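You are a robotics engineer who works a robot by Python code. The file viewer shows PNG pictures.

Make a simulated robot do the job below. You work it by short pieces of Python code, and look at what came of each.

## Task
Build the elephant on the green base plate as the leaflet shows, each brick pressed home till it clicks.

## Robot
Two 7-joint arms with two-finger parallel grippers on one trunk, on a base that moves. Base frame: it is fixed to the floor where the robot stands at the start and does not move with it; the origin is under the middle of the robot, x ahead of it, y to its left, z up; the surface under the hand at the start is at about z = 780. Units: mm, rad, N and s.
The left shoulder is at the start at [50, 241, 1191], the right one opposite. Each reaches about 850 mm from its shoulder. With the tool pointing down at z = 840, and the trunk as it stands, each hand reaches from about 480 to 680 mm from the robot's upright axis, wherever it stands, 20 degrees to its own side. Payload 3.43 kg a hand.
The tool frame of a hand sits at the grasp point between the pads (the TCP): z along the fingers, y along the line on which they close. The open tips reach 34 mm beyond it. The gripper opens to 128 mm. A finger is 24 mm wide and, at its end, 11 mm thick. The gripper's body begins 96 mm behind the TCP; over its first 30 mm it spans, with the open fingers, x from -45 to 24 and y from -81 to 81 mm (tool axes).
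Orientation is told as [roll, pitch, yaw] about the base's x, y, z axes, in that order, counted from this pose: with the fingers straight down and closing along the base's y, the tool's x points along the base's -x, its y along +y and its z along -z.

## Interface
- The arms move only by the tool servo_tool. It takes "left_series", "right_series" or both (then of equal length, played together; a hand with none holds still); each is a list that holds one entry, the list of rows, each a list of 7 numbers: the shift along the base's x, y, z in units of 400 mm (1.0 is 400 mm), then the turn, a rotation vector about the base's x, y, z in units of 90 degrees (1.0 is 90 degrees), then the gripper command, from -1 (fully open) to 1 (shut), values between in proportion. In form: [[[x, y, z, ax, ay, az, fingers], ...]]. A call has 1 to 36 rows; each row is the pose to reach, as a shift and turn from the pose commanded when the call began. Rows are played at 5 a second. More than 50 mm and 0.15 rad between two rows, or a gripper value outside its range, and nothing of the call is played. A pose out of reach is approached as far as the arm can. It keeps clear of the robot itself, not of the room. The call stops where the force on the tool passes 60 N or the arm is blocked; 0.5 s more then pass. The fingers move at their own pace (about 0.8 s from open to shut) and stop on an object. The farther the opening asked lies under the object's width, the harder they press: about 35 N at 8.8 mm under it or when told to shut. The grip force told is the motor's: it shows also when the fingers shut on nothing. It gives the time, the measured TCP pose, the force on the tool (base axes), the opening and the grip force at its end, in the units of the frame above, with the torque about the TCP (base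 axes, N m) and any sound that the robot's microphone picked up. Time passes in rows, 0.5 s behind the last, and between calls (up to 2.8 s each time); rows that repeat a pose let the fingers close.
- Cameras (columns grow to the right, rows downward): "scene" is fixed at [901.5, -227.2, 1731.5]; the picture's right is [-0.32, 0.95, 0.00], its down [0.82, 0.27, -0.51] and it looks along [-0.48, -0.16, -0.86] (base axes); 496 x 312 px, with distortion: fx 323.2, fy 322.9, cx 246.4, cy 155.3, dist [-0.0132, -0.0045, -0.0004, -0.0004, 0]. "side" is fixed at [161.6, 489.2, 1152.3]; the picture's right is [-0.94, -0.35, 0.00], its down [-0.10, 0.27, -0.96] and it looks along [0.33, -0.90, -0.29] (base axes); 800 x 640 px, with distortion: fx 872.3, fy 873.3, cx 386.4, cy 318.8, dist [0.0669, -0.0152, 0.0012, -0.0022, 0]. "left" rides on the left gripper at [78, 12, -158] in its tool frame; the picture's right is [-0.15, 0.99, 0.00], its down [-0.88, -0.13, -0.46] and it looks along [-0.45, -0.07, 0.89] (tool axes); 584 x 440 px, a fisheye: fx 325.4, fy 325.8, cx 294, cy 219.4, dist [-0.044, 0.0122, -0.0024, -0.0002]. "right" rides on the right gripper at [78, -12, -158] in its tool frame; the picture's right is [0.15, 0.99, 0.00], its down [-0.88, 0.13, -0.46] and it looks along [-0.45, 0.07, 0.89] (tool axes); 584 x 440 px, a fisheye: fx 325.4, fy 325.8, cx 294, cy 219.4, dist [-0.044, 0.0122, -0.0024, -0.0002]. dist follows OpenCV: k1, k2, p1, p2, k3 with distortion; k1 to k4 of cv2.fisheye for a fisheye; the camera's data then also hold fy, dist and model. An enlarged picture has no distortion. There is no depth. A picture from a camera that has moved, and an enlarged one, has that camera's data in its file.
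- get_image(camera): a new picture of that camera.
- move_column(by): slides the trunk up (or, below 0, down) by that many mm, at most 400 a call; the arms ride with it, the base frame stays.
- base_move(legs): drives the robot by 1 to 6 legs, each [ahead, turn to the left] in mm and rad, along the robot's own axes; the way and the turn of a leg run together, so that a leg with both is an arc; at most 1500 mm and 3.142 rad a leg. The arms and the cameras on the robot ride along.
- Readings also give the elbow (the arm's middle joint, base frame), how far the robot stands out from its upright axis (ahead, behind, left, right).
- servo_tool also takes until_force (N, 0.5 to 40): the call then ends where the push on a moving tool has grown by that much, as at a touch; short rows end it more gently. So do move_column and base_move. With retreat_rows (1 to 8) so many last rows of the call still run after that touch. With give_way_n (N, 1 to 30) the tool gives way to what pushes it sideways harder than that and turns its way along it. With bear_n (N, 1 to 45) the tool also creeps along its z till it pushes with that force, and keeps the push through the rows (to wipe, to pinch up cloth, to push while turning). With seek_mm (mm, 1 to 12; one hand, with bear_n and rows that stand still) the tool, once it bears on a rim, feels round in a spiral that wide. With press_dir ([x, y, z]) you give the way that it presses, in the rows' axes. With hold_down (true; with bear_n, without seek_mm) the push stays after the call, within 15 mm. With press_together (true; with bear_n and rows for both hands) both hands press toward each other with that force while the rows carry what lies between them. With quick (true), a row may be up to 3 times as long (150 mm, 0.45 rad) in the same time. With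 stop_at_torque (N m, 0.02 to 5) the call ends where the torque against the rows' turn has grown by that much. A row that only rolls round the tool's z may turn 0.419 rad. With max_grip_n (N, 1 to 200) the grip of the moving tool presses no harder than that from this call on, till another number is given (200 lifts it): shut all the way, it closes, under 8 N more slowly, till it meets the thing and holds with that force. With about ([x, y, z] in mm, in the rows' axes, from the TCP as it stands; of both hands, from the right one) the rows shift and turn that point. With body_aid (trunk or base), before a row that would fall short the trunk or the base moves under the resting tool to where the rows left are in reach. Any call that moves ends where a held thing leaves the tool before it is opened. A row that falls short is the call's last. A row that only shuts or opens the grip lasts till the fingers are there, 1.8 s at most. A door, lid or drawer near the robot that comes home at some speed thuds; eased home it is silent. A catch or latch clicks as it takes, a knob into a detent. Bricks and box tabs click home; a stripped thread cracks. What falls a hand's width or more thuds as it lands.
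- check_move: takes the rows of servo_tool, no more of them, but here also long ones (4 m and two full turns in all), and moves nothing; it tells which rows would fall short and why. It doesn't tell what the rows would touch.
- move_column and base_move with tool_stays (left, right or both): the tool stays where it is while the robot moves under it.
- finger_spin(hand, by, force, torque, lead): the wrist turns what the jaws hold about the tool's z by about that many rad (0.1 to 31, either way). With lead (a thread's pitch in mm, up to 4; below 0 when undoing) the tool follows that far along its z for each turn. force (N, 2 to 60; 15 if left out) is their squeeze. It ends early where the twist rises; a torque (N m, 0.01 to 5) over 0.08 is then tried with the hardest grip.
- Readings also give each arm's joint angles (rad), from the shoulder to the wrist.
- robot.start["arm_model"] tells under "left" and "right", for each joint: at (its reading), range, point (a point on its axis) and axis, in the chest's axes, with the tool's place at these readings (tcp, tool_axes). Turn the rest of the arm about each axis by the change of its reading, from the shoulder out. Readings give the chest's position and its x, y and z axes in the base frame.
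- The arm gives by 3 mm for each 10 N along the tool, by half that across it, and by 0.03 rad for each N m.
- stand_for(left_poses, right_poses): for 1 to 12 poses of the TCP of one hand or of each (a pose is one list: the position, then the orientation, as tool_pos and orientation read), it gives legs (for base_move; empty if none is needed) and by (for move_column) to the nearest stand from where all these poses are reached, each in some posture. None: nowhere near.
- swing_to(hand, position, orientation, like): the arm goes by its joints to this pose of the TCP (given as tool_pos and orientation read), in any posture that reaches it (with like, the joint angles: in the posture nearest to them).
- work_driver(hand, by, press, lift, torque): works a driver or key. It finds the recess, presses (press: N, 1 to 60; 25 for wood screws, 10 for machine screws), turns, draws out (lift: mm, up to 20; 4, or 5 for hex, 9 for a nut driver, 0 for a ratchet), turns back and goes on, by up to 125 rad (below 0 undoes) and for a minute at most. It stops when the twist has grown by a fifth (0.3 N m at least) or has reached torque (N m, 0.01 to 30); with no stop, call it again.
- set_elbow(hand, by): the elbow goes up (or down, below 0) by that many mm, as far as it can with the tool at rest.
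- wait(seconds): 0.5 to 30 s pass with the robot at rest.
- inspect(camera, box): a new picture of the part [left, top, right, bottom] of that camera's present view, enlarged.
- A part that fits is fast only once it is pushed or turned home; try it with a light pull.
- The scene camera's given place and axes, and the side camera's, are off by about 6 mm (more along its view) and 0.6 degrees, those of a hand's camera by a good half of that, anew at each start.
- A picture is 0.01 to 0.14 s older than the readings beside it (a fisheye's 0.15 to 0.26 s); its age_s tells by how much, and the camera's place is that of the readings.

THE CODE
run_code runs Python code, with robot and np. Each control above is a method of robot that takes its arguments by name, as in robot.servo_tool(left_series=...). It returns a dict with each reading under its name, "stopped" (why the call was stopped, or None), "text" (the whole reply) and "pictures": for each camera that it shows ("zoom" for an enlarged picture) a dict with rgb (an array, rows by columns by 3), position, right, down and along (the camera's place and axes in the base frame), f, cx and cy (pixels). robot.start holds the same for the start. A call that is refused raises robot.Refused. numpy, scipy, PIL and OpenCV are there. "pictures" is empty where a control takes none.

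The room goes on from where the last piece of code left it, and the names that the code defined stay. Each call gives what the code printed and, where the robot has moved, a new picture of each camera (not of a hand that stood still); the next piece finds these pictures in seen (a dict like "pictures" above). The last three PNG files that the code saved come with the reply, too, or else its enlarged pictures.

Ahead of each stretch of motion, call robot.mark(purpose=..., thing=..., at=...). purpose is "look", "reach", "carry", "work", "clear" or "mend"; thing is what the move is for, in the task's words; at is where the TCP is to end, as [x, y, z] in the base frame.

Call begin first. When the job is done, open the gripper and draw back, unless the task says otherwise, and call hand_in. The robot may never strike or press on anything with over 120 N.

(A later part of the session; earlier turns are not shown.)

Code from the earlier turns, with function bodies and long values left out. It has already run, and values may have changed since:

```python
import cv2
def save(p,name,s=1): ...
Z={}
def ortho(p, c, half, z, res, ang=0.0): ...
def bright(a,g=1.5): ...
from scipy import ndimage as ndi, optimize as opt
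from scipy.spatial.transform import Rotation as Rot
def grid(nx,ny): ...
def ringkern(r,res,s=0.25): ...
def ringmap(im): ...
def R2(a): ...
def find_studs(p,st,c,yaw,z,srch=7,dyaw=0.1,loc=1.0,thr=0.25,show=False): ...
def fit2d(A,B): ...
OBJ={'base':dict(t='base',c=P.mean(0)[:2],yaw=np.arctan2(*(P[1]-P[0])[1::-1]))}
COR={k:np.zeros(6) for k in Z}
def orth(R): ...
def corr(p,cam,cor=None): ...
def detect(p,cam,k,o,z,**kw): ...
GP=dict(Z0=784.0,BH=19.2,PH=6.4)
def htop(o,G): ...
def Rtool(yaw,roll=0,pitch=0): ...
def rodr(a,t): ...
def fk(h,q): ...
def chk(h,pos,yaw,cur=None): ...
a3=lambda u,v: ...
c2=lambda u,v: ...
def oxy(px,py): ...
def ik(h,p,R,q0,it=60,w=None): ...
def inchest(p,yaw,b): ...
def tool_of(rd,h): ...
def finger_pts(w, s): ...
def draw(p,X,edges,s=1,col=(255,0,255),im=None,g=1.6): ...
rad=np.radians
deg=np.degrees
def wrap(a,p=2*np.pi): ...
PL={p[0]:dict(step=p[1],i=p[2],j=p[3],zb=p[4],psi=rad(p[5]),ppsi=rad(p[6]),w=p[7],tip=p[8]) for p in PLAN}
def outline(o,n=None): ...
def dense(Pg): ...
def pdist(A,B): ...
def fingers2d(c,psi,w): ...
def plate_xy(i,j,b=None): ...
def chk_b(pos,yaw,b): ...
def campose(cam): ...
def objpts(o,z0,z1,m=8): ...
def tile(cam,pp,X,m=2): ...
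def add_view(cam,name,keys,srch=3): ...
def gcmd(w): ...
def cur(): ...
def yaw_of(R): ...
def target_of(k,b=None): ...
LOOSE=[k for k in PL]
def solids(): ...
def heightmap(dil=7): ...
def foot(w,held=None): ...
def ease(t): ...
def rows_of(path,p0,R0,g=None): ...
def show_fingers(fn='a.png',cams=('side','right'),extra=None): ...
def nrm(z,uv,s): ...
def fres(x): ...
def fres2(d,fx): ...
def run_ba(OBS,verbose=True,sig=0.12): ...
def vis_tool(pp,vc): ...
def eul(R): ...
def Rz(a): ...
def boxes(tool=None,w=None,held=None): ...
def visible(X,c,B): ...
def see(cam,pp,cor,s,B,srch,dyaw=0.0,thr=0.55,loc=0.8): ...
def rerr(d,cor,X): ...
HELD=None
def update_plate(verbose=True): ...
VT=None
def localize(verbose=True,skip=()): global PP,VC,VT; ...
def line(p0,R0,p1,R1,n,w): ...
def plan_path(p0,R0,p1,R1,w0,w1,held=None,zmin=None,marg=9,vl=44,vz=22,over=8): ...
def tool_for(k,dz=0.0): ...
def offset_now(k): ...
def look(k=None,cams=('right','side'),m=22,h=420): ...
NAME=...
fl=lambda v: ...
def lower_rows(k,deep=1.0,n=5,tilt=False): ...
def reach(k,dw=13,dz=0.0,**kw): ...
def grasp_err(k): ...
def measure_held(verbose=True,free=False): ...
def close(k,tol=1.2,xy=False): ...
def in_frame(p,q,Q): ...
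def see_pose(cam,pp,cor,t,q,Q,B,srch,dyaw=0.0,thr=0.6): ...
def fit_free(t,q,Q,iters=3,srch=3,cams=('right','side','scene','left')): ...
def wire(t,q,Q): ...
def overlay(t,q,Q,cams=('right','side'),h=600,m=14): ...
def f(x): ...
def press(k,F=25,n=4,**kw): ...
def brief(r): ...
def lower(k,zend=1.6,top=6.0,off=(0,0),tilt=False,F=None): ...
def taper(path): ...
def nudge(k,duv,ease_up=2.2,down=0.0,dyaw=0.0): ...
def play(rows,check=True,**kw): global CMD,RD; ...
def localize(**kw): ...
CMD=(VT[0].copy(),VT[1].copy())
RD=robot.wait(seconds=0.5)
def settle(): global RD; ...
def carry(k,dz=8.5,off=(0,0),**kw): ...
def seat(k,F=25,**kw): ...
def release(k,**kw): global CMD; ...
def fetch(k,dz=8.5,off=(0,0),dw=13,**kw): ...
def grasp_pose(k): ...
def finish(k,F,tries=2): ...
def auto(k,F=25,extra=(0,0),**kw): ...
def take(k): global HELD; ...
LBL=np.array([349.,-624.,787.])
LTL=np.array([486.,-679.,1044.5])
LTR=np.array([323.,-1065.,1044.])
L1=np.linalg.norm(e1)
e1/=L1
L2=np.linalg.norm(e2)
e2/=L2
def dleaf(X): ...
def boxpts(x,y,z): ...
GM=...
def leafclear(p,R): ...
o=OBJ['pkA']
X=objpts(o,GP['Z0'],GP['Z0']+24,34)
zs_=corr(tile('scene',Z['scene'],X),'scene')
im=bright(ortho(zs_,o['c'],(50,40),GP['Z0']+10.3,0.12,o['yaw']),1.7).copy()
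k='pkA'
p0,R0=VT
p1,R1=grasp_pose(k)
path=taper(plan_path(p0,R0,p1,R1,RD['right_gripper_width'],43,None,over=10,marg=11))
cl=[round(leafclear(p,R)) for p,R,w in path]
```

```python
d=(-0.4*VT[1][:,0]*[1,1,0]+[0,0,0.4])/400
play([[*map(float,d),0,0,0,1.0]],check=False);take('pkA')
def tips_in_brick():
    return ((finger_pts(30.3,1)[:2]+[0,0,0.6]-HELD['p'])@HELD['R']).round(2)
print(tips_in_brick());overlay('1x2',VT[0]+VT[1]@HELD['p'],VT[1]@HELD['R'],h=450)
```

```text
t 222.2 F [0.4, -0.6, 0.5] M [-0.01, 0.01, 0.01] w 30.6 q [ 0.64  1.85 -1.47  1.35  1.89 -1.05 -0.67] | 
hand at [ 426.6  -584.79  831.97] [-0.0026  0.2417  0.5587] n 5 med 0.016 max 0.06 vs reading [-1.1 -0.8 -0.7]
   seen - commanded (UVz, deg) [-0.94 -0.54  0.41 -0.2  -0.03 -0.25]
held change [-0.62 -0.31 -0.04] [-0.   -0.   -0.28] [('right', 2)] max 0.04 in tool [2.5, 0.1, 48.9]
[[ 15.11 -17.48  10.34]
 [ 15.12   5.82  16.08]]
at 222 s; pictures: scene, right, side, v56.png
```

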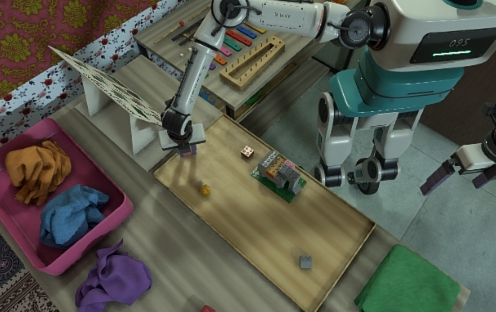

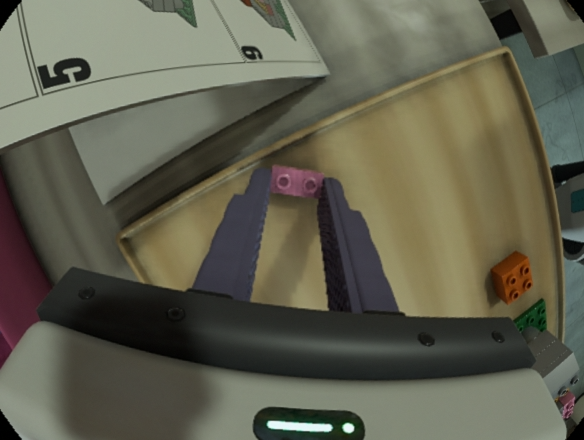

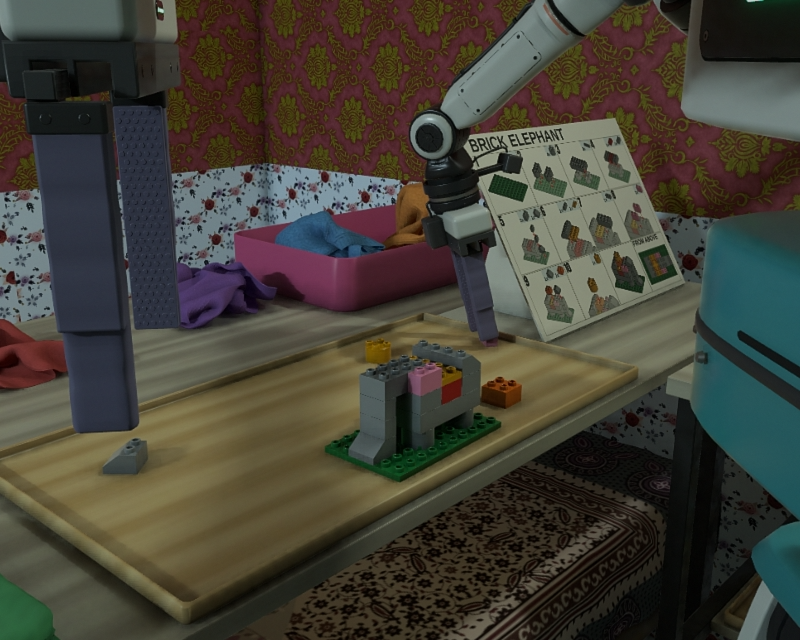

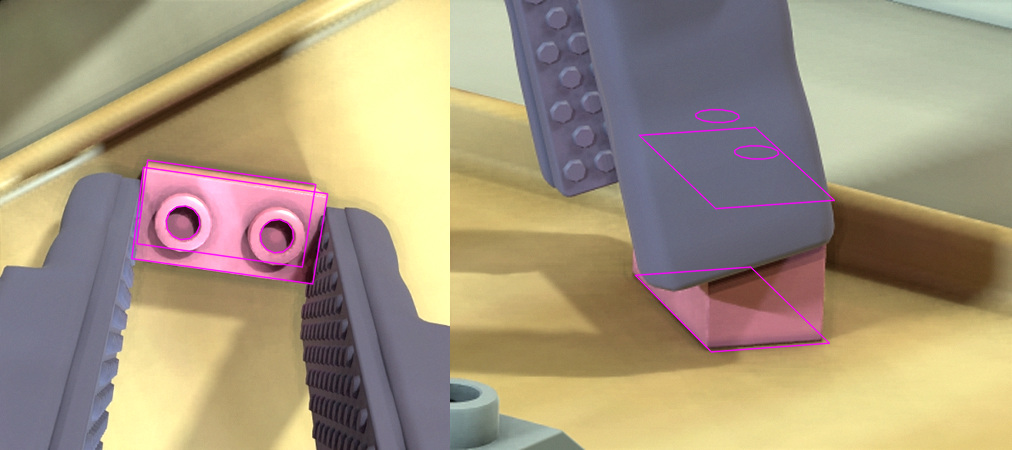

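```python
k='pkA';p0,R0=CMD;p1,R1=tool_for(k,7.0);p1=p1+np.r_[R2(OBJ['base']['yaw'])@[3.2,-3.8],0]
path=plan_path(p0,R0,p1,R1,32,32,HELD,marg=11,over=10);cl=[round(leafclear(p,R)) for p,R,w in path];print(cl,deg(eul(R1)).round(1));assert min(cl)>=14
carry(k,dz=7.0,off=(3.2,-3.8));print(tips_in_brick());overlay('1x2',VT[0]+VT[1]@HELD['p'],VT[1]@HELD['R'],cams=('right','side','scene'),h=450)
```

```text
[23, 21, 21, 24, 39, 65, 98, 135, 173, 208, 238, 264, 285, 297, 300, 299, 297, 297] [ -0.1  13.9 -21.3]
rows 20 top 941
t 226.3 F [-0.1, 0.4, 0.4] M [-0.04, 0.02, 0.01] w 30.6 q [ 0.55  1.69 -0.83  1.94  1.79 -1.39  1.07] | 
plate moved [-0.05 -0.06] -0.007 n 42 med 0.044 max 0.17
hand at [ 456.96 -271.54  902.88] [-0.0045  0.246  -0.3752] n 22 med 0.021 max 0.11 vs reading [-0.5  0.6 -1.7]
   seen - commanded (UVz, deg) [-0.22  0.1  -0.08  0.24  0.11 -0.21]
held change [-0.09 -0.06 -0.05] [-0.    0.   -0.18] [('right', 2)] max 0.06 in tool [2.5, -0.0, 48.9]
brick off target (U,V,z) [ 2.97 -3.62  6.88] deg [ 0.24  0.11 -0.39]
[[ 15.26 -17.49  10.39]
 [ 15.18   5.81  16.14]]
at 227 s; pictures: scene, right, side, v57.png
```

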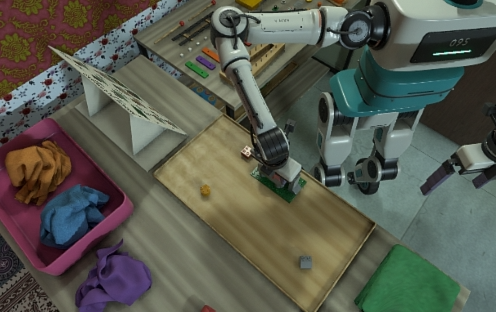

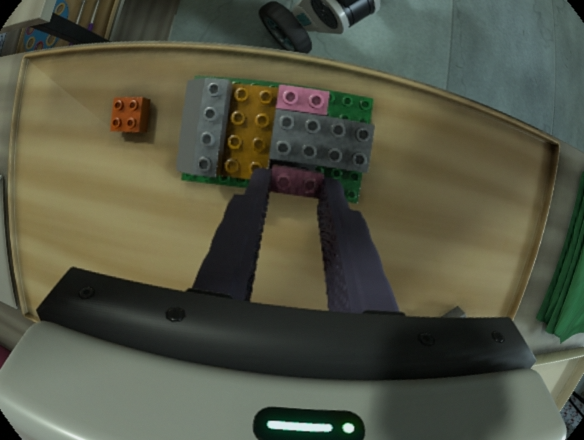

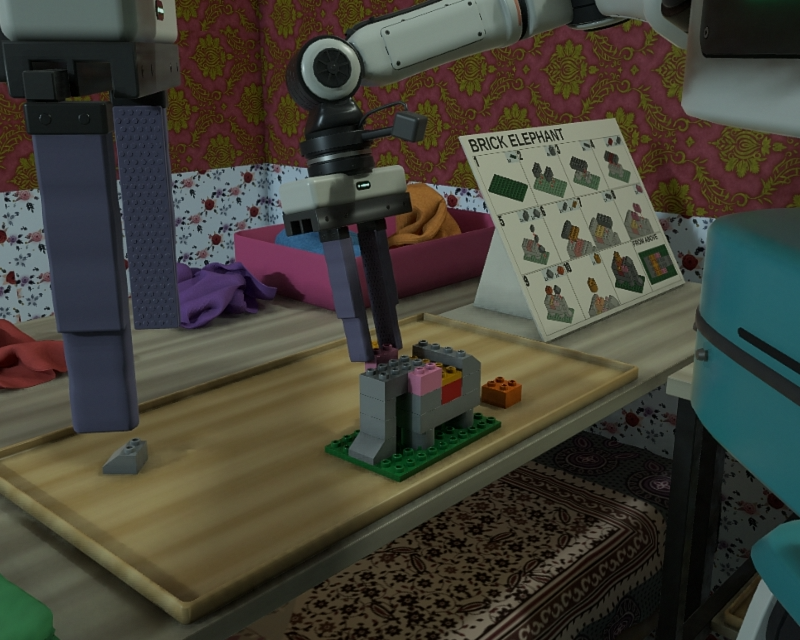

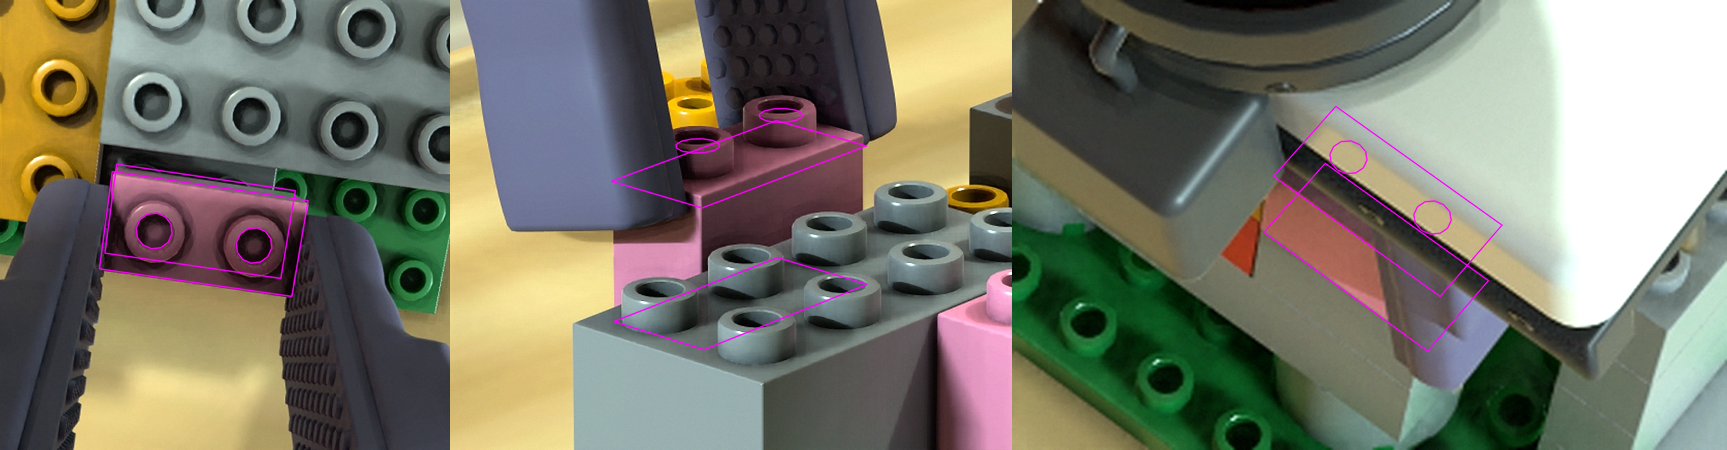

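```python
p,R=VT;q=p+R@HELD['p']+[0,0,1.1];Q=R@HELD['R']
D=[see_pose('right',PP,COR['right']+VC,'1x2',q,Q,[],1.5),see_pose('side',Z['side'],COR['side'],'1x2',q,Q,[],1.5,thr=0.3)]
print([None if d is None else d['idx'] for d in D]);D=[d for d in D if d]
r=opt.least_squares(lambda x:np.concatenate([rerr(d,d['cor'],d['loc']@Q.T+q+x) for d in D]+[x*0.05]),np.zeros(3));print(r.x.round(2),r.fun.round(2))
HELD['p']=R.T@(q+r.x-p);offset_now('pkA');print(tips_in_brick());overlay('1x2',q+r.x,Q,h=500,m=8)
```

```text
[array([0, 1]), array([0, 1])]
[-0.06  0.02  0.07] [-0.07  0.06  0.14  0.08  0.12  0.03  0.03  0.   -0.    0.    0.  ]
brick off target (U,V,z) [ 2.97 -3.56  8.05] deg [ 0.24  0.11 -0.39]
[[ 15.26 -17.55   9.22]
 [ 15.19   5.75  14.97]]
at 227 s; pictures: v58.png
```

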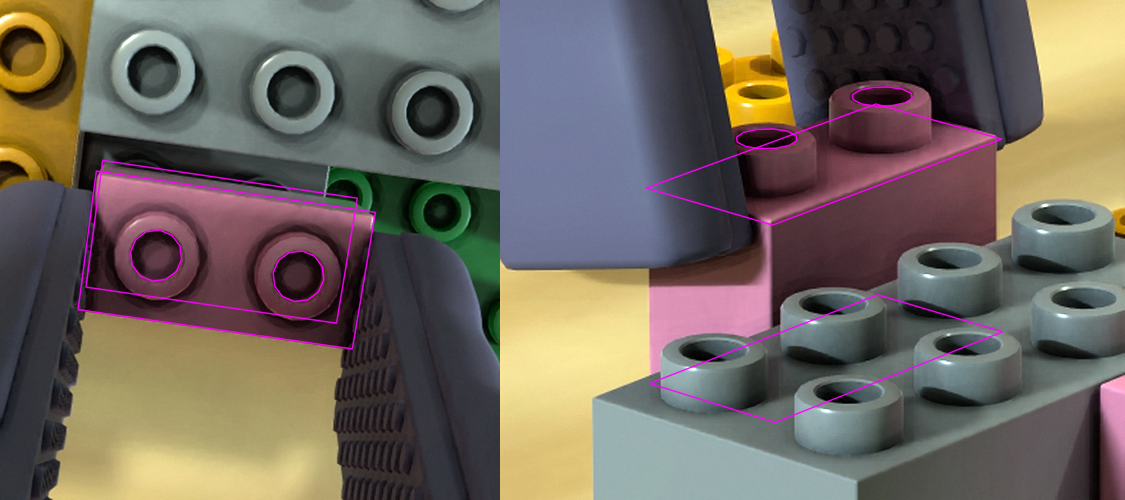

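```python
def lower_path(k,steps,off=(0,0),F=None):
    p0,R0=VT;Rb=R0@HELD['R'];t=target_of(k)
    rv=Rot.from_matrix(Rz(t['yaw'])@Rb.T).as_rotvec();rv[:2]=0
    R1=Rot.from_rotvec(rv).as_matrix()@R0;p1=np.r_[t['c']+R2(OBJ['base']['yaw'])@off,t['z']]-R1@HELD['p']
    path=[(np.r_[p0[:2]+(p1-p0)[:2]*s,p1[2]+z],Rot.from_rotvec(rv*s).as_matrix()@R0,0) for z,s in steps]
    play(rows_of(path,p0,R0,1.0),**({'until_force':F} if F else {}));update_plate();localize();measure_held();return offset_now(k)
def finish(k,F,tries=2,**kw):
    d,a=offset_now(k)
    good=lambda d:d[2]<4.0 and np.abs(d[:2]).max()<0.6
    for i in range(tries):
        if good(d): break
        if np.abs(d[:2]).max()>2 or d[2]>5.5: print('STOP');return False
        d,a=nudge(k,-d[:2],ease_up=max(RD['right_ft_force'][2],2)*0.375+0.3,down=0.0 if RD['right_ft_force'][2]>5 else 1.0)
    if not good(d): print('NOT ENTERED');return False
    ok=press(k,F,**kw);print('click',ok);return ok
lower_path('pkA',[(6.4,0.3),(5.7,0.75),(5.4,1),(4.6,1),(3.2,1),(2.0,1),(1.4,1)],off=(0.15,0.0))
finish('pkA',18,press_dir=[0,0,-1]);overlay('1x2',VT[0]+VT[1]@HELD['p'],VT[1]@HELD['R'],cams=('right','side','scene'),h=450)
```

```text
t 228.4 F [-0.6, -0.9, 7.2] M [0.05, 0.09, 0.04] w 30.6 q [ 0.55  1.7  -0.85  1.95  1.79 -1.37  1.06] | 
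plate moved [0.   0.01] -0.004 n 42 med 0.039 max 0.16
hand at [ 452.89 -273.47  899.49] [-0.0019  0.2452 -0.3658] n 20 med 0.031 max 0.1 vs reading [-0.1  0.5 -0.6]
   seen - commanded (UVz, deg) [-0.69 -0.39  3.16  0.2  -0.04 -0.09]
held change [-0.05 -0.04 -0.07] [-0.    0.    0.04] [('right', 2)] max 0.09 in tool [2.9, -0.1, 47.9]
brick off target (U,V,z) [-0.38 -0.48  4.57] deg [ 0.2  -0.04  0.17]
brick off target (U,V,z) [-0.38 -0.48  4.57] deg [ 0.2  -0.04  0.17]
t 229.5 F [-0.6, -0.1, 4.4] M [-0.01, 0.08, 0.02] w 30.6 q [ 0.55  1.7  -0.85  1.96  1.78 -1.36  1.06] | 
plate moved [0.3  0.13] -0.01 n 43 med 0.046 max 0.17
hand at [ 452.52 -272.76  898.28] [-0.0018  0.2444 -0.3657] n 20 med 0.034 max 0.1 vs reading [ 0.6  0.8 -0.3]
   seen - commanded (UVz, deg) [-0.54 -0.3   1.95  0.15 -0.04 -0.09]
held change [-0.   -0.01 -0.07] [-0.    0.    0.02] [('right', 2)] max 0.09 in tool [2.9, -0.1, 48.0]
brick off target (U,V,z) [-0.09  0.32  3.28] deg [ 0.15 -0.04  0.2 ]
t 230.5 F [-1.5, -1.5, 19.6] M [0.09, 0.26, 0.02] w 30.6 q [ 0.54  1.69 -0.85  1.94  1.78 -1.36  1.05] | heard: click
plate moved [0.02 0.02] -0.002 n 43 med 0.04 max 0.15
hand at [ 452.64 -272.86  895.32] [ 3.000e-04  2.468e-01 -3.653e-01] n 19 med 0.03 max 0.1 vs reading [ 0.2  0.2 -1.2]
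   seen - commanded (UVz, deg) [-0.52 -0.35 -0.99  0.29 -0.16 -0.1 ]
held change [ 0.02 -0.01 -0.07] [-0.    0.   -0.03] [('right', 2)] max 0.08 in tool [2.8, -0.1, 48.0]
brick off target (U,V,z) [-0.07  0.28  0.28] deg [ 0.29 -0.15  0.17]
click True
at 231 s; pictures: scene, right, side, v59.png
```

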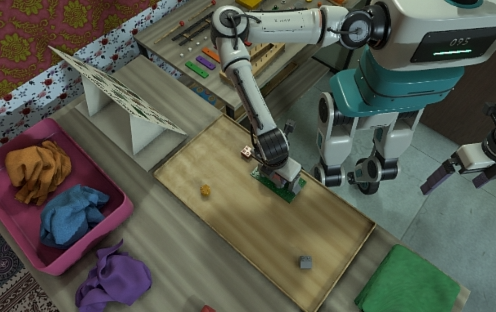

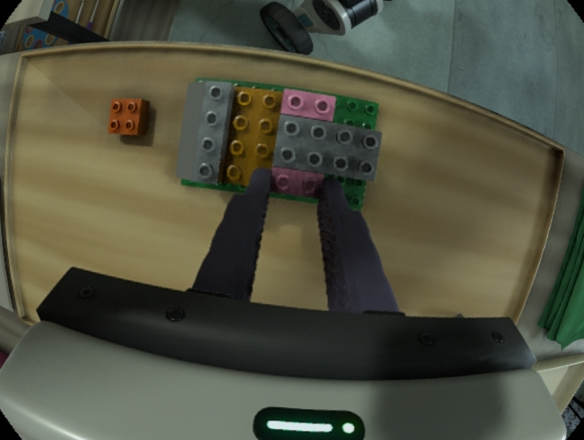

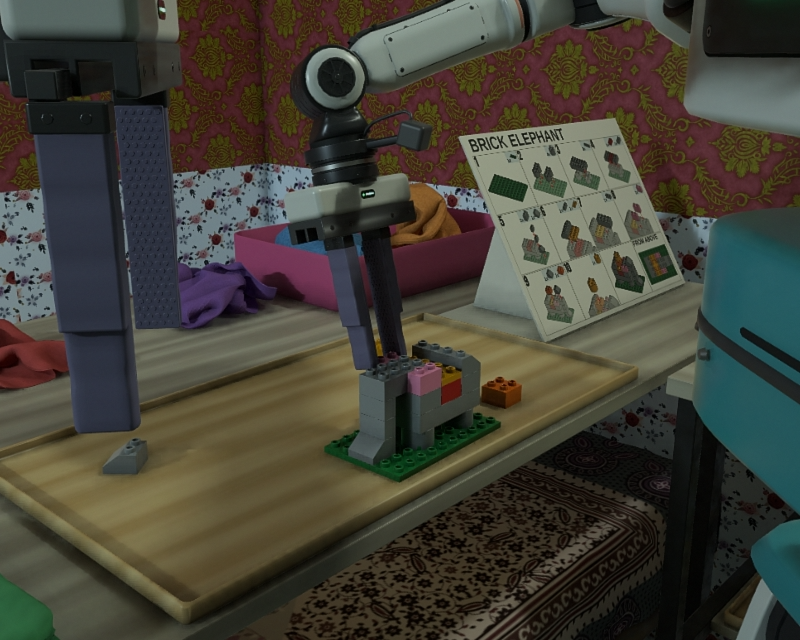

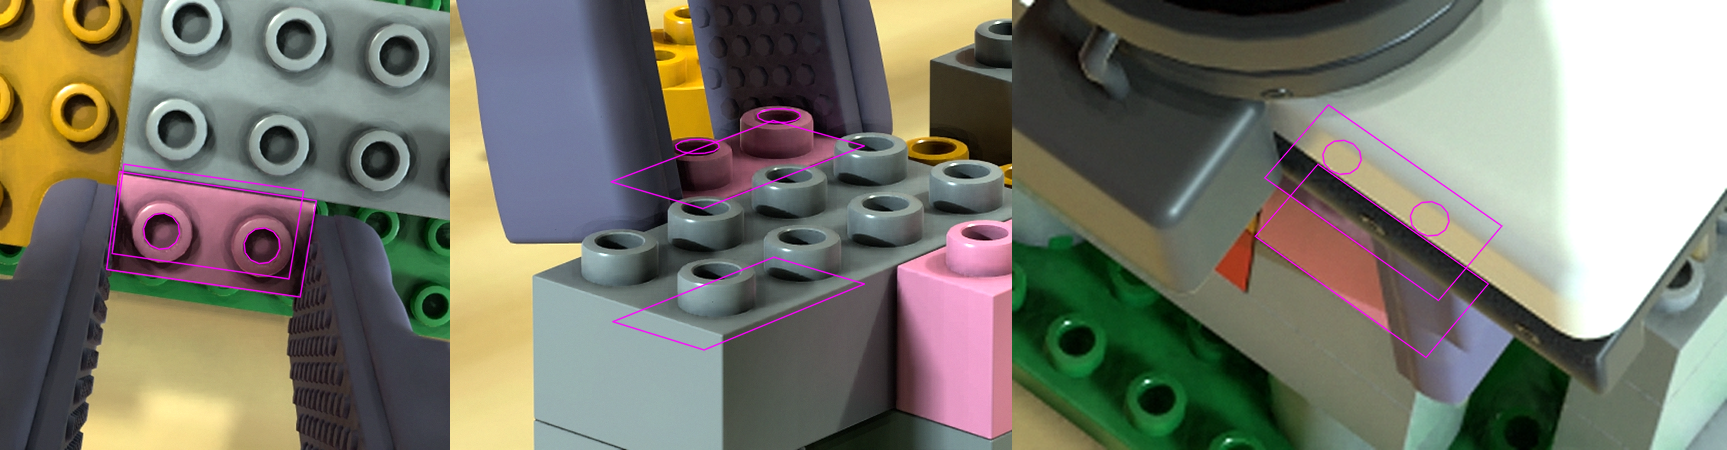

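```python
PL['s22a'].update(tip=5,dx=2);print(deg(target_of('s22a')['yaw']),R2(OBJ['base']['yaw']).T@(target_of('s22a')['c']-OBJ['base']['c']))
release('pkA');fetch('s22a');look('s22a',m=20)
```

```text
158.7223377735852 [ 4.80000000e+01 -2.06835474e-14]
t 231.6 F [-0.1, 0.9, -0.7] M [0.02, -0.01, -0.02] w 43.2 q [ 0.54  1.7  -0.85  1.95  1.78 -1.36  1.06] | 
plate moved [-0.   -0.01] -0.004 n 45 med 0.047 max 0.17
hand at [ 452.67 -272.99  895.68] [ 0.      0.2468 -0.3657] n 18 med 0.025 max 0.15 vs reading [ 0.3  0.2 -1.1]
   seen - commanded (UVz, deg) [-0.63 -0.43 -7.98  0.29 -0.14 -0.12]
height change 0.37
rows 15 top 929
t 235.1 F [0.6, 0.1, 0.6] M [-0.02, 0.01, 0.0] w 44.4 q [ 0.87  0.84 -0.84  1.28  1.09 -1.59  0.42] | 
hand at [ 643.55 -129.68  824.18] [ 0.0018 -0.0057  0.2984] n 2 med 0.031 max 0.05 vs reading [-0.7  1.  -1.3]
   seen - commanded (UVz, deg) [ 0.25  0.53 -0.59 -0.19 -0.28 -0.31]
grasp error in tool axes [0.49 0.45 0.59] deg [-0.1  -0.33  0.31] tips over floor 4.41
t 235.8 F [-1.0, -0.5, -1.0] M [0.0, -0.02, -0.04] w 30.4 q [ 0.87  0.84 -0.84  1.28  1.09 -1.59  0.42] | 
numpy/_core/fromnumeric.py:3860: RuntimeWarning: Mean of empty slice.
  return _methods._mean(a, axis=axis, dtype=dtype,
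numpy/_core/_methods.py:144: RuntimeWarning: invalid value encountered in scalar divide
  ret = ret.dtype.type(ret / rcount)
Traceback (most recent call last):
  File "code29", line 24, in close
    play(([r+[gcmd(w-4)]] if d.any() else [])+[r+[1.0]],check=False);take(k)
                                                                     ~~~~^^^
  File "code78", line 4, in take
    LOOSE.remove(k);p,R=localize(skip=(k,));o=OBJ[k];pb=R.T@(np.r_[o['c'],GP['Z0']]-p);pb[1]=0
                        ~~~~~~~~^^^^^^^^^^^
  File "code53", line 13, in localize
    r=_loc(**kw)
  File "code22", line 73, in localize
    if verbose: print('hand at',VT[0].round(2),eul(VT[1]).round(4),'n',(len(s.fun)-6)//2,'med',np.median(np.abs(s.fun[:-6])).round(3),'max',np.abs(s.fun[:-6]).max().round(2),'vs reading',(VT[0]-cur()[0]).round(1))
                                                                                                                                            ~~~~~~~~~~~~~~~~~~~~~~^^
ValueError: zero-size array to reduction operation maximum which has no identity
at 236 s; pictures: scene, right, side, 2152_zoom.png, 2153_zoom.png, 2157_zoom.png
```

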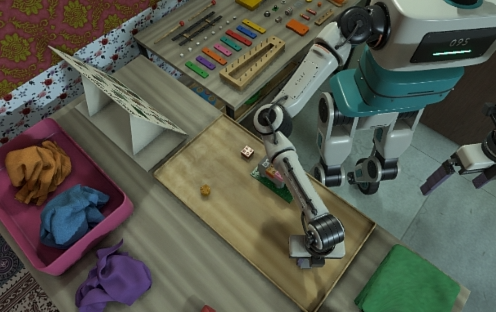

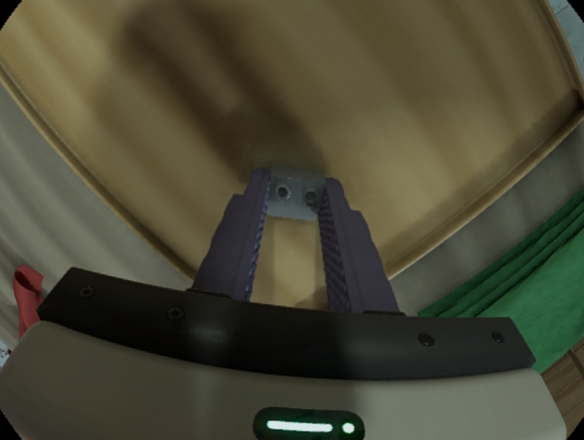

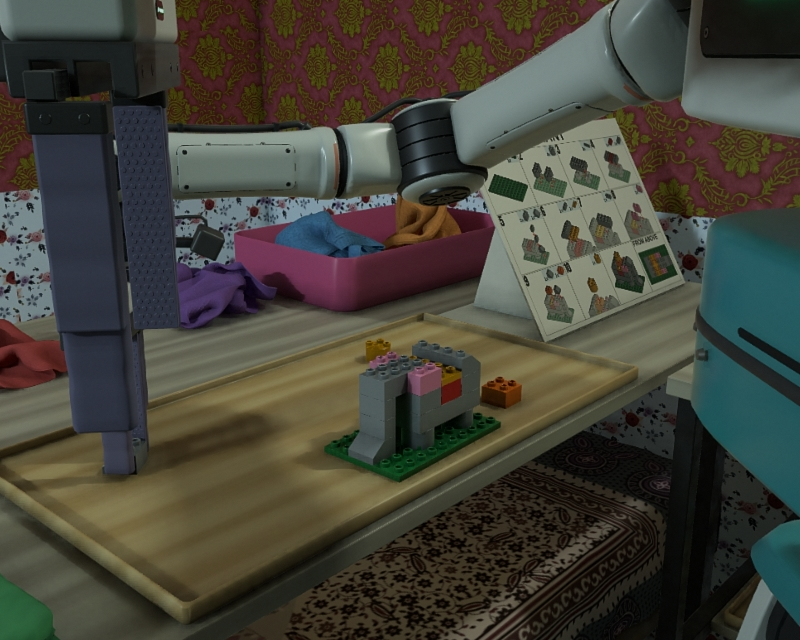

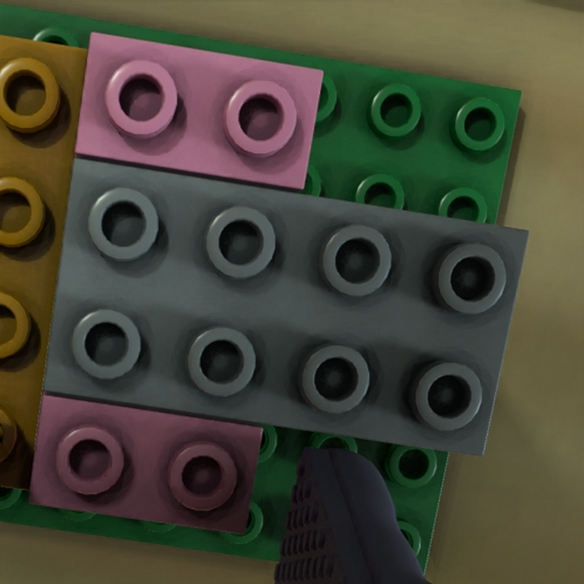

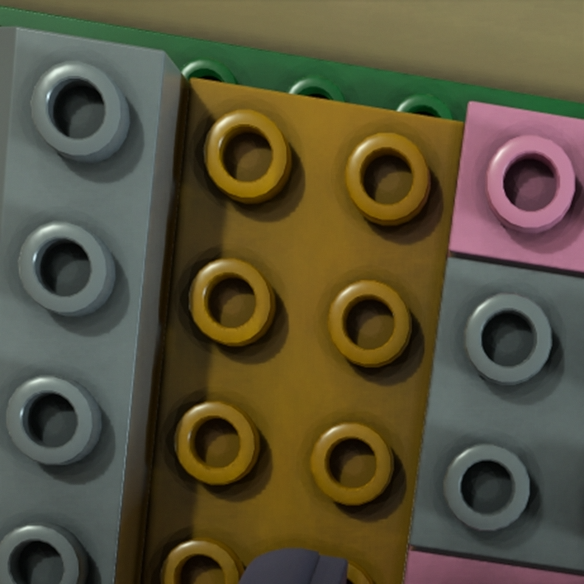

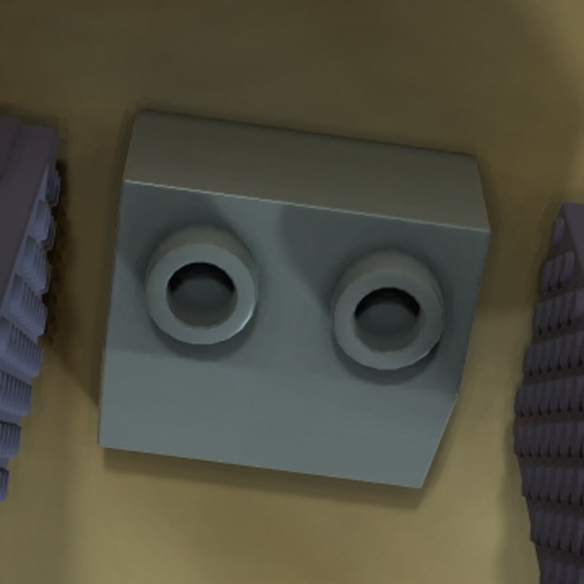

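```python
k='s22a';o=OBJ[k];p,R=CMD[0]-[0,0,0.8],CMD[1];pb=R.T@(np.r_[o['c'],GP['Z0']]-p);pb[1]=0
HELD=dict(t=o['t'],k=k,p=pb,R=R.T@Rz(o['yaw']));measure_held()
def take(k):
    global HELD
    LOOSE.remove(k)
    try: p,R=localize(skip=(k,))
    except ValueError: p,R=CMD[0]-[0,0,0.7],CMD[1]
    o=OBJ[k];pb=R.T@(np.r_[o['c'],GP['Z0']]-p);pb[1]=0
    HELD=dict(t=o['t'],k=k,p=pb,R=R.T@Rz(o['yaw']));measure_held()
carry(k);overlay('slope2',VT[0]+VT[1]@HELD['p'],VT[1]@HELD['R'],h=450)
```

```text
held change [ 0.17  0.26 -0.06] [-0.   -0.    0.58] [('right', 2)] max 0.06 in tool [-2.2, 0.2, 38.9]
rows 15 top 933
t 238.9 F [0.6, 0.4, 0.6] M [-0.01, -0.01, -0.02] w 30.4 q [ 0.6   1.77 -0.84  2.32  1.53 -1.28 -0.11] | 
plate moved [-0.01  0.06] -0.005 n 44 med 0.053 max 0.31
hand at [ 427.16 -230.67  916.13] [ 0.0014 -0.0057  1.1846] n 17 med 0.032 max 0.23 vs reading [ 0.7  1.  -1.5]
   seen - commanded (UVz, deg) [ 0.64  1.08  0.4   0.08 -0.32 -0.27]
held change [ 0.32  0.1  -0.02] [ 0.   -0.   -0.41] [('right', 2)] max 0.02 in tool [-2.5, -0.1, 38.9]
brick off target (U,V,z) [0.79 0.78 8.89] deg [ 0.07 -0.33 -0.67]
at 239 s; pictures: scene, right, side, v60.png
```

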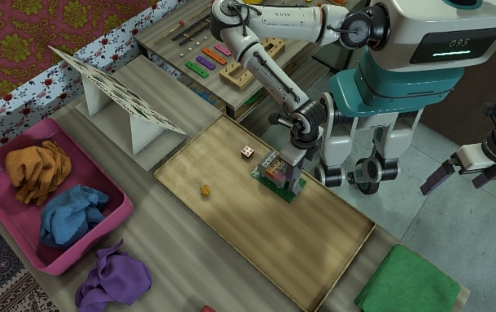

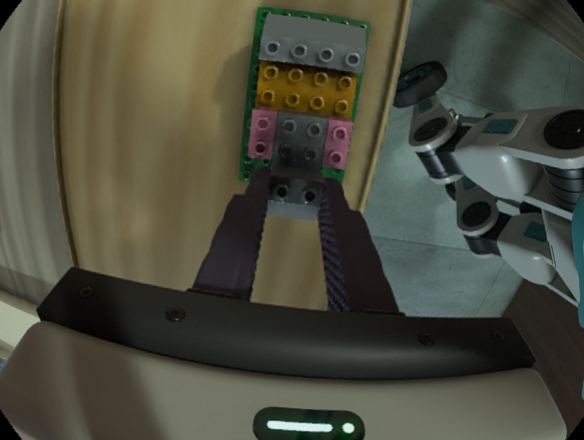

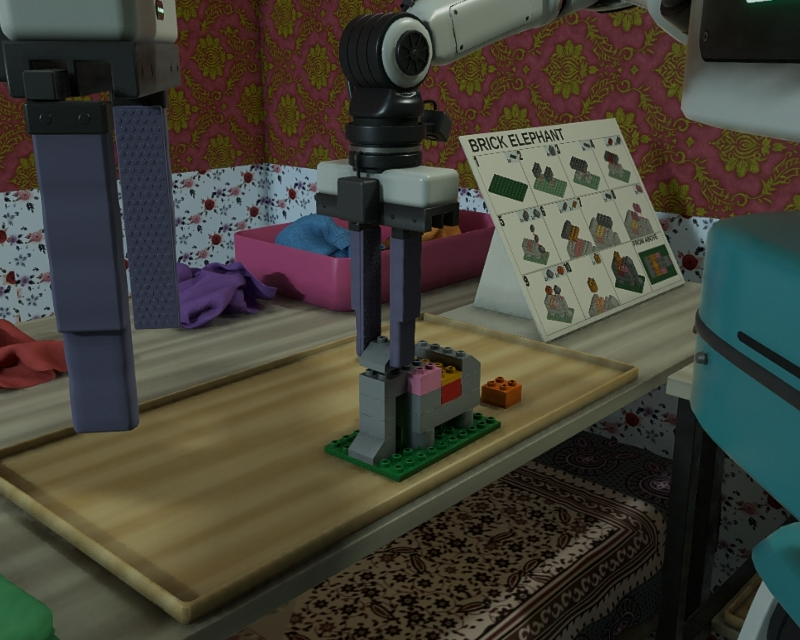

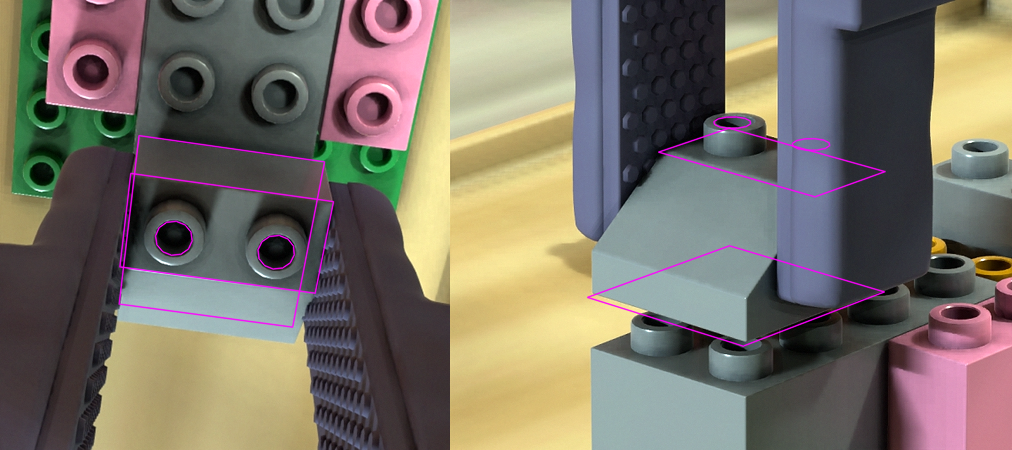

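```python
HELD['p']=HELD['p']+[0.15,0,-0.4]
lower('s22a',zend=1.4,off=(0.2,0.4));finish('s22a',25);look('s22a',m=20)
```

```text
t 240.6 F [-1.8, -0.5, 5.5] M [-0.02, 0.05, 0.03] w 30.4 q [ 0.58  1.76 -0.85  2.31  1.52 -1.27 -0.12] | 
plate moved [-0.25 -0.07] 0.036 n 44 med 0.055 max 0.26
hand at [ 427.54 -231.42  910.75] [-2.0000e-04 -5.9000e-03  1.1938e+00] n 16 med 0.025 max 0.22 vs reading [ 0.6  0.9 -0.3]
   seen - commanded (UVz, deg) [ 0.53  0.81  2.91 -0.01 -0.34 -0.41]
held change [ 0.02 -0.02 -0.03] [ 0.   -0.    0.01] [('right', 2)] max 0.03 in tool [-2.3, -0.1, 38.5]
asked UV [-0.44 -0.41] missed by [-0.12 -0.21]
brick off target (U,V,z) [ 0.24 -0.14  3.88] deg [-0.02 -0.34 -0.17]
brick off target (U,V,z) [ 0.24 -0.14  3.88] deg [-0.02 -0.34 -0.17]
t 241.7 F [-2.8, -2.0, 25.6] M [-0.01, 0.31, 0.06] w 30.4 q [ 0.58  1.75 -0.86  2.3   1.5  -1.26 -0.12] | heard: click
plate moved [0.03 0.04] -0.01 n 45 med 0.046 max 0.24
hand at [ 427.53 -231.32  907.23] [-0.0024 -0.0055  1.1943] n 16 med 0.024 max 0.21 vs reading [-0.1  0.6 -1. ]
   seen - commanded (UVz, deg) [ 0.61  0.77 -0.61 -0.13 -0.32 -0.38]
held change [-0.01  0.01 -0.03] [ 0.   -0.   -0.02] [('right', 2)] max 0.03 in tool [-2.3, -0.1, 38.5]
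brick off target (U,V,z) [ 0.27 -0.14  0.32] deg [-0.14 -0.32 -0.15]
click True
at 242 s; pictures: scene, right, side, v61.png
```

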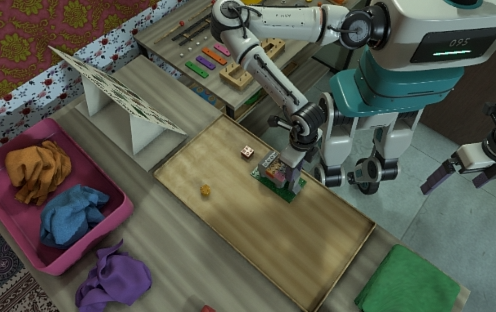

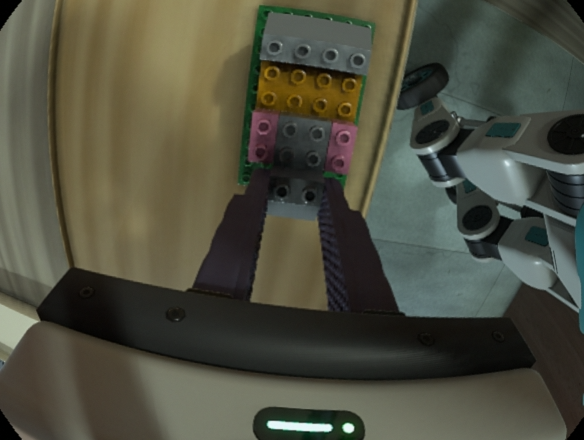

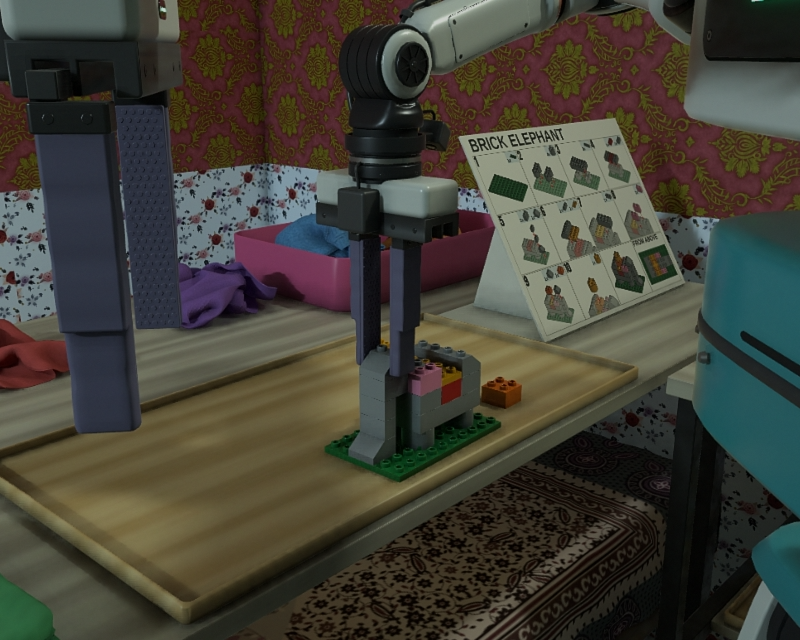

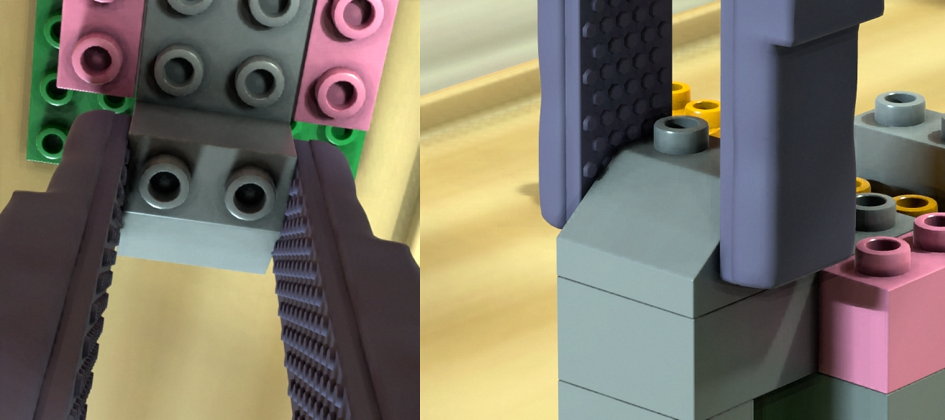

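```python
PL['or'].update(tip=7.6)
release('s22a');k='or'
print([round(min(pdist(f,outline(OBJ[m])) for f in fingers2d(grasp_pose(k)[0][:2],PL[k]['psi'],45)),1) for m in('base',)])
reach(k,over=12,marg=11);p1,R1=grasp_pose(k);e=R1.T@(VT[0]-p1)
assert abs(e[0])<1.8 and abs(e[1])<3 and -4<e[2]<1.5 and np.linalg.norm(RD['right_ft_force'])<3.5
close(k,tol=9);assert 29<RD['right_gripper_width']<31.5
def slot_pose(u,depth,th,v=0.0):
    t=target_of('or');Rp=Rz(OBJ['base']['yaw']);Rt=Rot.from_rotvec(-rad(th)*Rp[:,1]).as_matrix()
    edge=np.r_[t['c'],t['z']+12.8-depth]+Rp@[-15.9+u,v,0];pb=edge+Rt@Rp@[15.9,0,0]
    R=Rt@Rz(t['yaw'])@HELD['R'].T;return pb-R@HELD['p'],R,30
def slot_state():
    p,R=VT;t=target_of('or');Rp=Rz(OBJ['base']['yaw']);pb=p+R@HELD['p'];Rt=R@HELD['R']@Rz(t['yaw']).T
    for s,n in((-1,'rear'),(1,'front')):
        e=Rp.T@(pb+Rt@Rp@[s*15.9,0,0]-np.r_[t['c'],t['z']+12.8]);print(n,'edge: U off',round(e[0]-s*15.9,2),'V',round(e[1],2),'over wall top',round(e[2],2))
    print('deg',deg(Rp.T@Rot.from_matrix(Rt).as_rotvec()).round(2))
p0,R0=CMD;p1,R1,_=slot_pose(1.4,-3.0,6)
path=taper(plan_path(p0,R0,p1,R1,32,32,HELD,marg=7,over=12))
robot.mark(purpose='carry',thing=NAME[k],at=fl(tool_for(k)[0]));print(len(path),[round(q[0][2]) for q in path])
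play(rows_of(path,p0,R0,1.0));settle();update_plate();localize();measure_held();slot_state();overlay('2x2',VT[0]+VT[1]@HELD['p'],VT[1]@HELD['R'],h=500)
```

```text
t 242.8 F [0.0, 0.0, 0.2] M [0.02, -0.01, -0.01] w 43.3 q [ 0.58  1.76 -0.86  2.31  1.5  -1.26 -0.12] | 
plate moved [ 0.02 -0.01] 0.002 n 43 med 0.057 max 0.23
hand at [ 427.48 -231.18  906.56] [-1.0000e-04 -9.0000e-03  1.1971e+00] n 10 med 0.044 max 0.11 vs reading [ 0.9  0.6 -0.2]
   seen - commanded (UVz, deg) [ 8.500e-01  9.600e-01 -1.088e+01 -1.000e-02 -5.100e-01 -2.200e-01]
height change -0.67
[45.6]
rows 15 top 947
t 246.2 F [0.6, -0.1, 0.0] M [-0.01, 0.0, 0.02] w 44.5 q [ 0.68  2.12 -1.6   2.19  1.46 -0.66 -0.64] | 
hand at [ 353.08 -399.55  828.9 ] [-0.0025 -0.0024  1.2139] n 9 med 0.033 max 0.08 vs reading [-0.3  0.4 -1.3]
   seen - commanded (UVz, deg) [ 0.24 -0.21  1.53 -0.14 -0.14 -0.03]
grasp error in tool axes [-0.14 -0.11 -1.53] deg [ 0.14 -0.14  0.03] tips over floor 9.13
t 247.0 F [-0.4, -0.1, -0.3] M [0.0, -0.04, 0.02] w 30.6 q [ 0.68  2.12 -1.6   2.19  1.46 -0.66 -0.64] | 
hand at [ 353.06 -399.85  828.26] [-2.1000e-03 -2.0000e-04  1.2147e+00] n 3 med 0.017 max 0.05 vs reading [-0.4  0.5 -1.9]
   seen - commanded (UVz, deg) [-0.14 -0.27  0.9  -0.12 -0.01  0.02]
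held change [0.03 0.13 0.1 ] [ 0.02 -0.   -0.13] [('right', 4), ('side', 3)] max 0.13 in tool [-0.3, 0.0, 43.0]
14 [831, 840, 855, 872, 891, 909, 924, 933, 933, 926, 919, 916, 916, 916]
t 249.9 F [0.5, 0.1, -0.1] M [0.02, -0.02, 0.0] w 30.6 q [ 0.68  2.1  -1.14  2.34  1.67 -0.94 -0.46] | 
plate moved [ 0.01 -0.01] 0.025 n 48 med 0.06 max 0.27
hand at [ 404.87 -291.79  915.71] [-0.0044 -0.095   1.2085] n 13 med 0.032 max 0.19 vs reading [-0.8  0.4 -2. ]
   seen - commanded (UVz, deg) [ 0.26 -0.87 -0.1  -0.12  0.55  0.34]
held change [0.07 0.11 0.06] [ 0.02 -0.01 -0.14] [('right', 4)] max 0.17 in tool [-0.4, -0.0, 42.9]
rear edge: U off 1.75 V -0.93 over wall top 3.11
front edge: U off 1.6 V -0.83 over wall top 6.14
deg [-0.11 -5.47  0.19]
at 250 s; pictures: scene, right, side, v62.png
```

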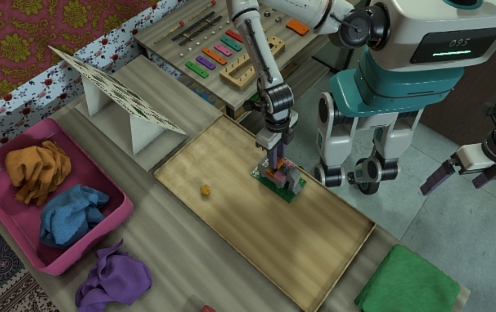

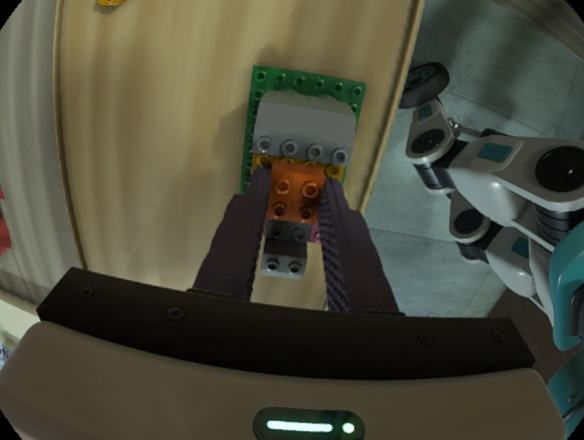

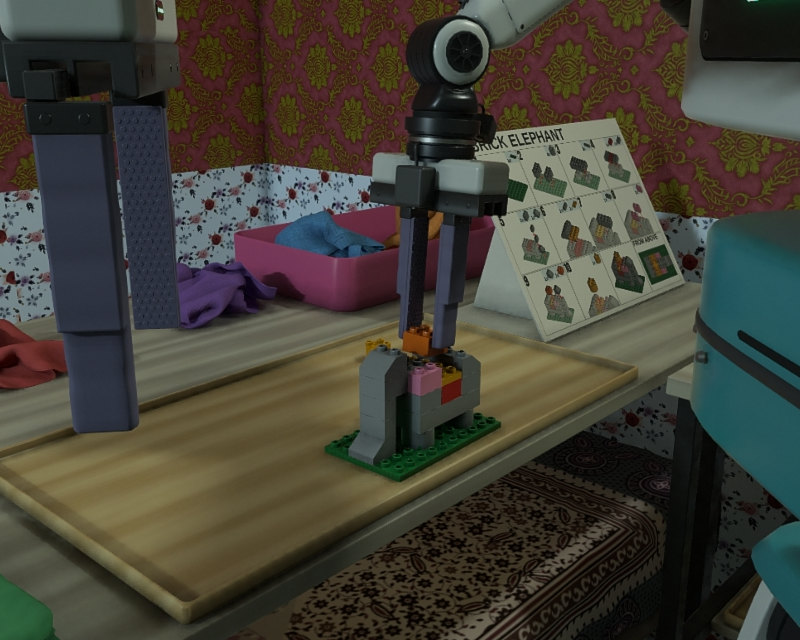

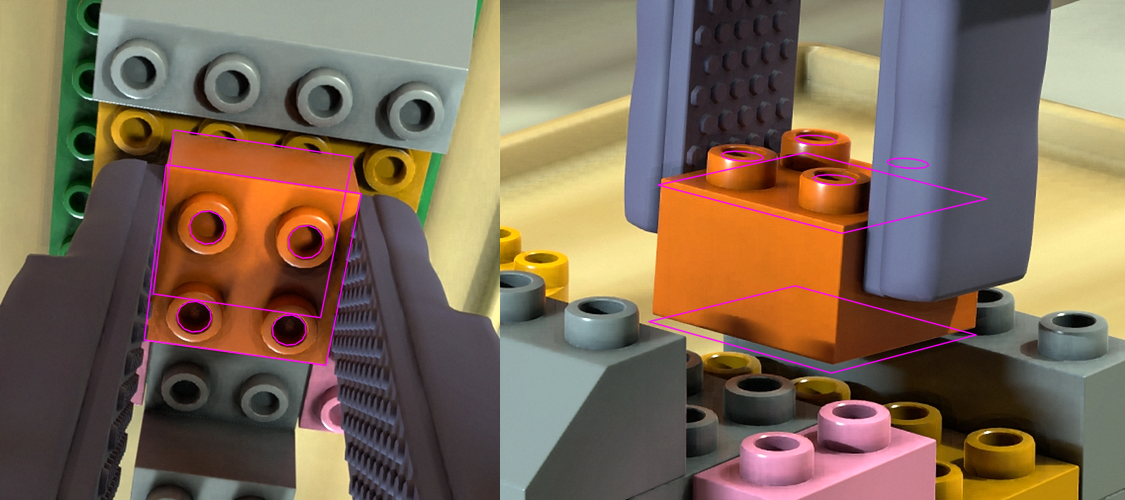

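```python
def refit(t,dz=0.7,sgr=0.01,cams=('right','side','scene')):
    p,R=VT;q=p+R@HELD['p']+[0,0,dz];Q=R@HELD['R'];B=boxes(VT,RD['right_gripper_width'],None)
    D=[see_pose(c,PP if c=='right' else Z[c],COR[c]+(VC if c=='right' else 0),t,q,Q,B,1.5,thr=0.4) for c in cams];D=[d for d in D if d]
    pose=lambda x:(q+x[:3],Rot.from_rotvec(x[3:]).as_matrix()@Q)
    r=opt.least_squares(lambda x:np.concatenate([rerr(d,d['cor'],d['loc']@pose(x)[1].T+pose(x)[0]) for d in D]+[x[:3]*0.03,x[3:]*0.05/sgr]),np.zeros(6),loss='soft_l1',f_scale=0.15)
    print([(d['cam'],len(d['idx'])) for d in D],r.x[:3].round(2),deg(r.x[3:]).round(2),'max',np.abs(r.fun).max().round(2))
    q,Q=pose(r.x);HELD['p']=R.T@(q-p);HELD['R']=R.T@Q;return q,Q
q,Q=refit('2x2');slot_state();overlay('2x2',q,Q,h=600,m=8)
```

```text
[('right', 4)] [ 0.23  0.26 -0.69] [ 0.57 -0.55 -0.02] max 0.05
rear edge: U off 2.1 V -1.06 over wall top 2.91
front edge: U off 1.91 V -0.94 over wall top 6.34
deg [-0.42 -6.19  0.18]
at 250 s; pictures: v63.png
```

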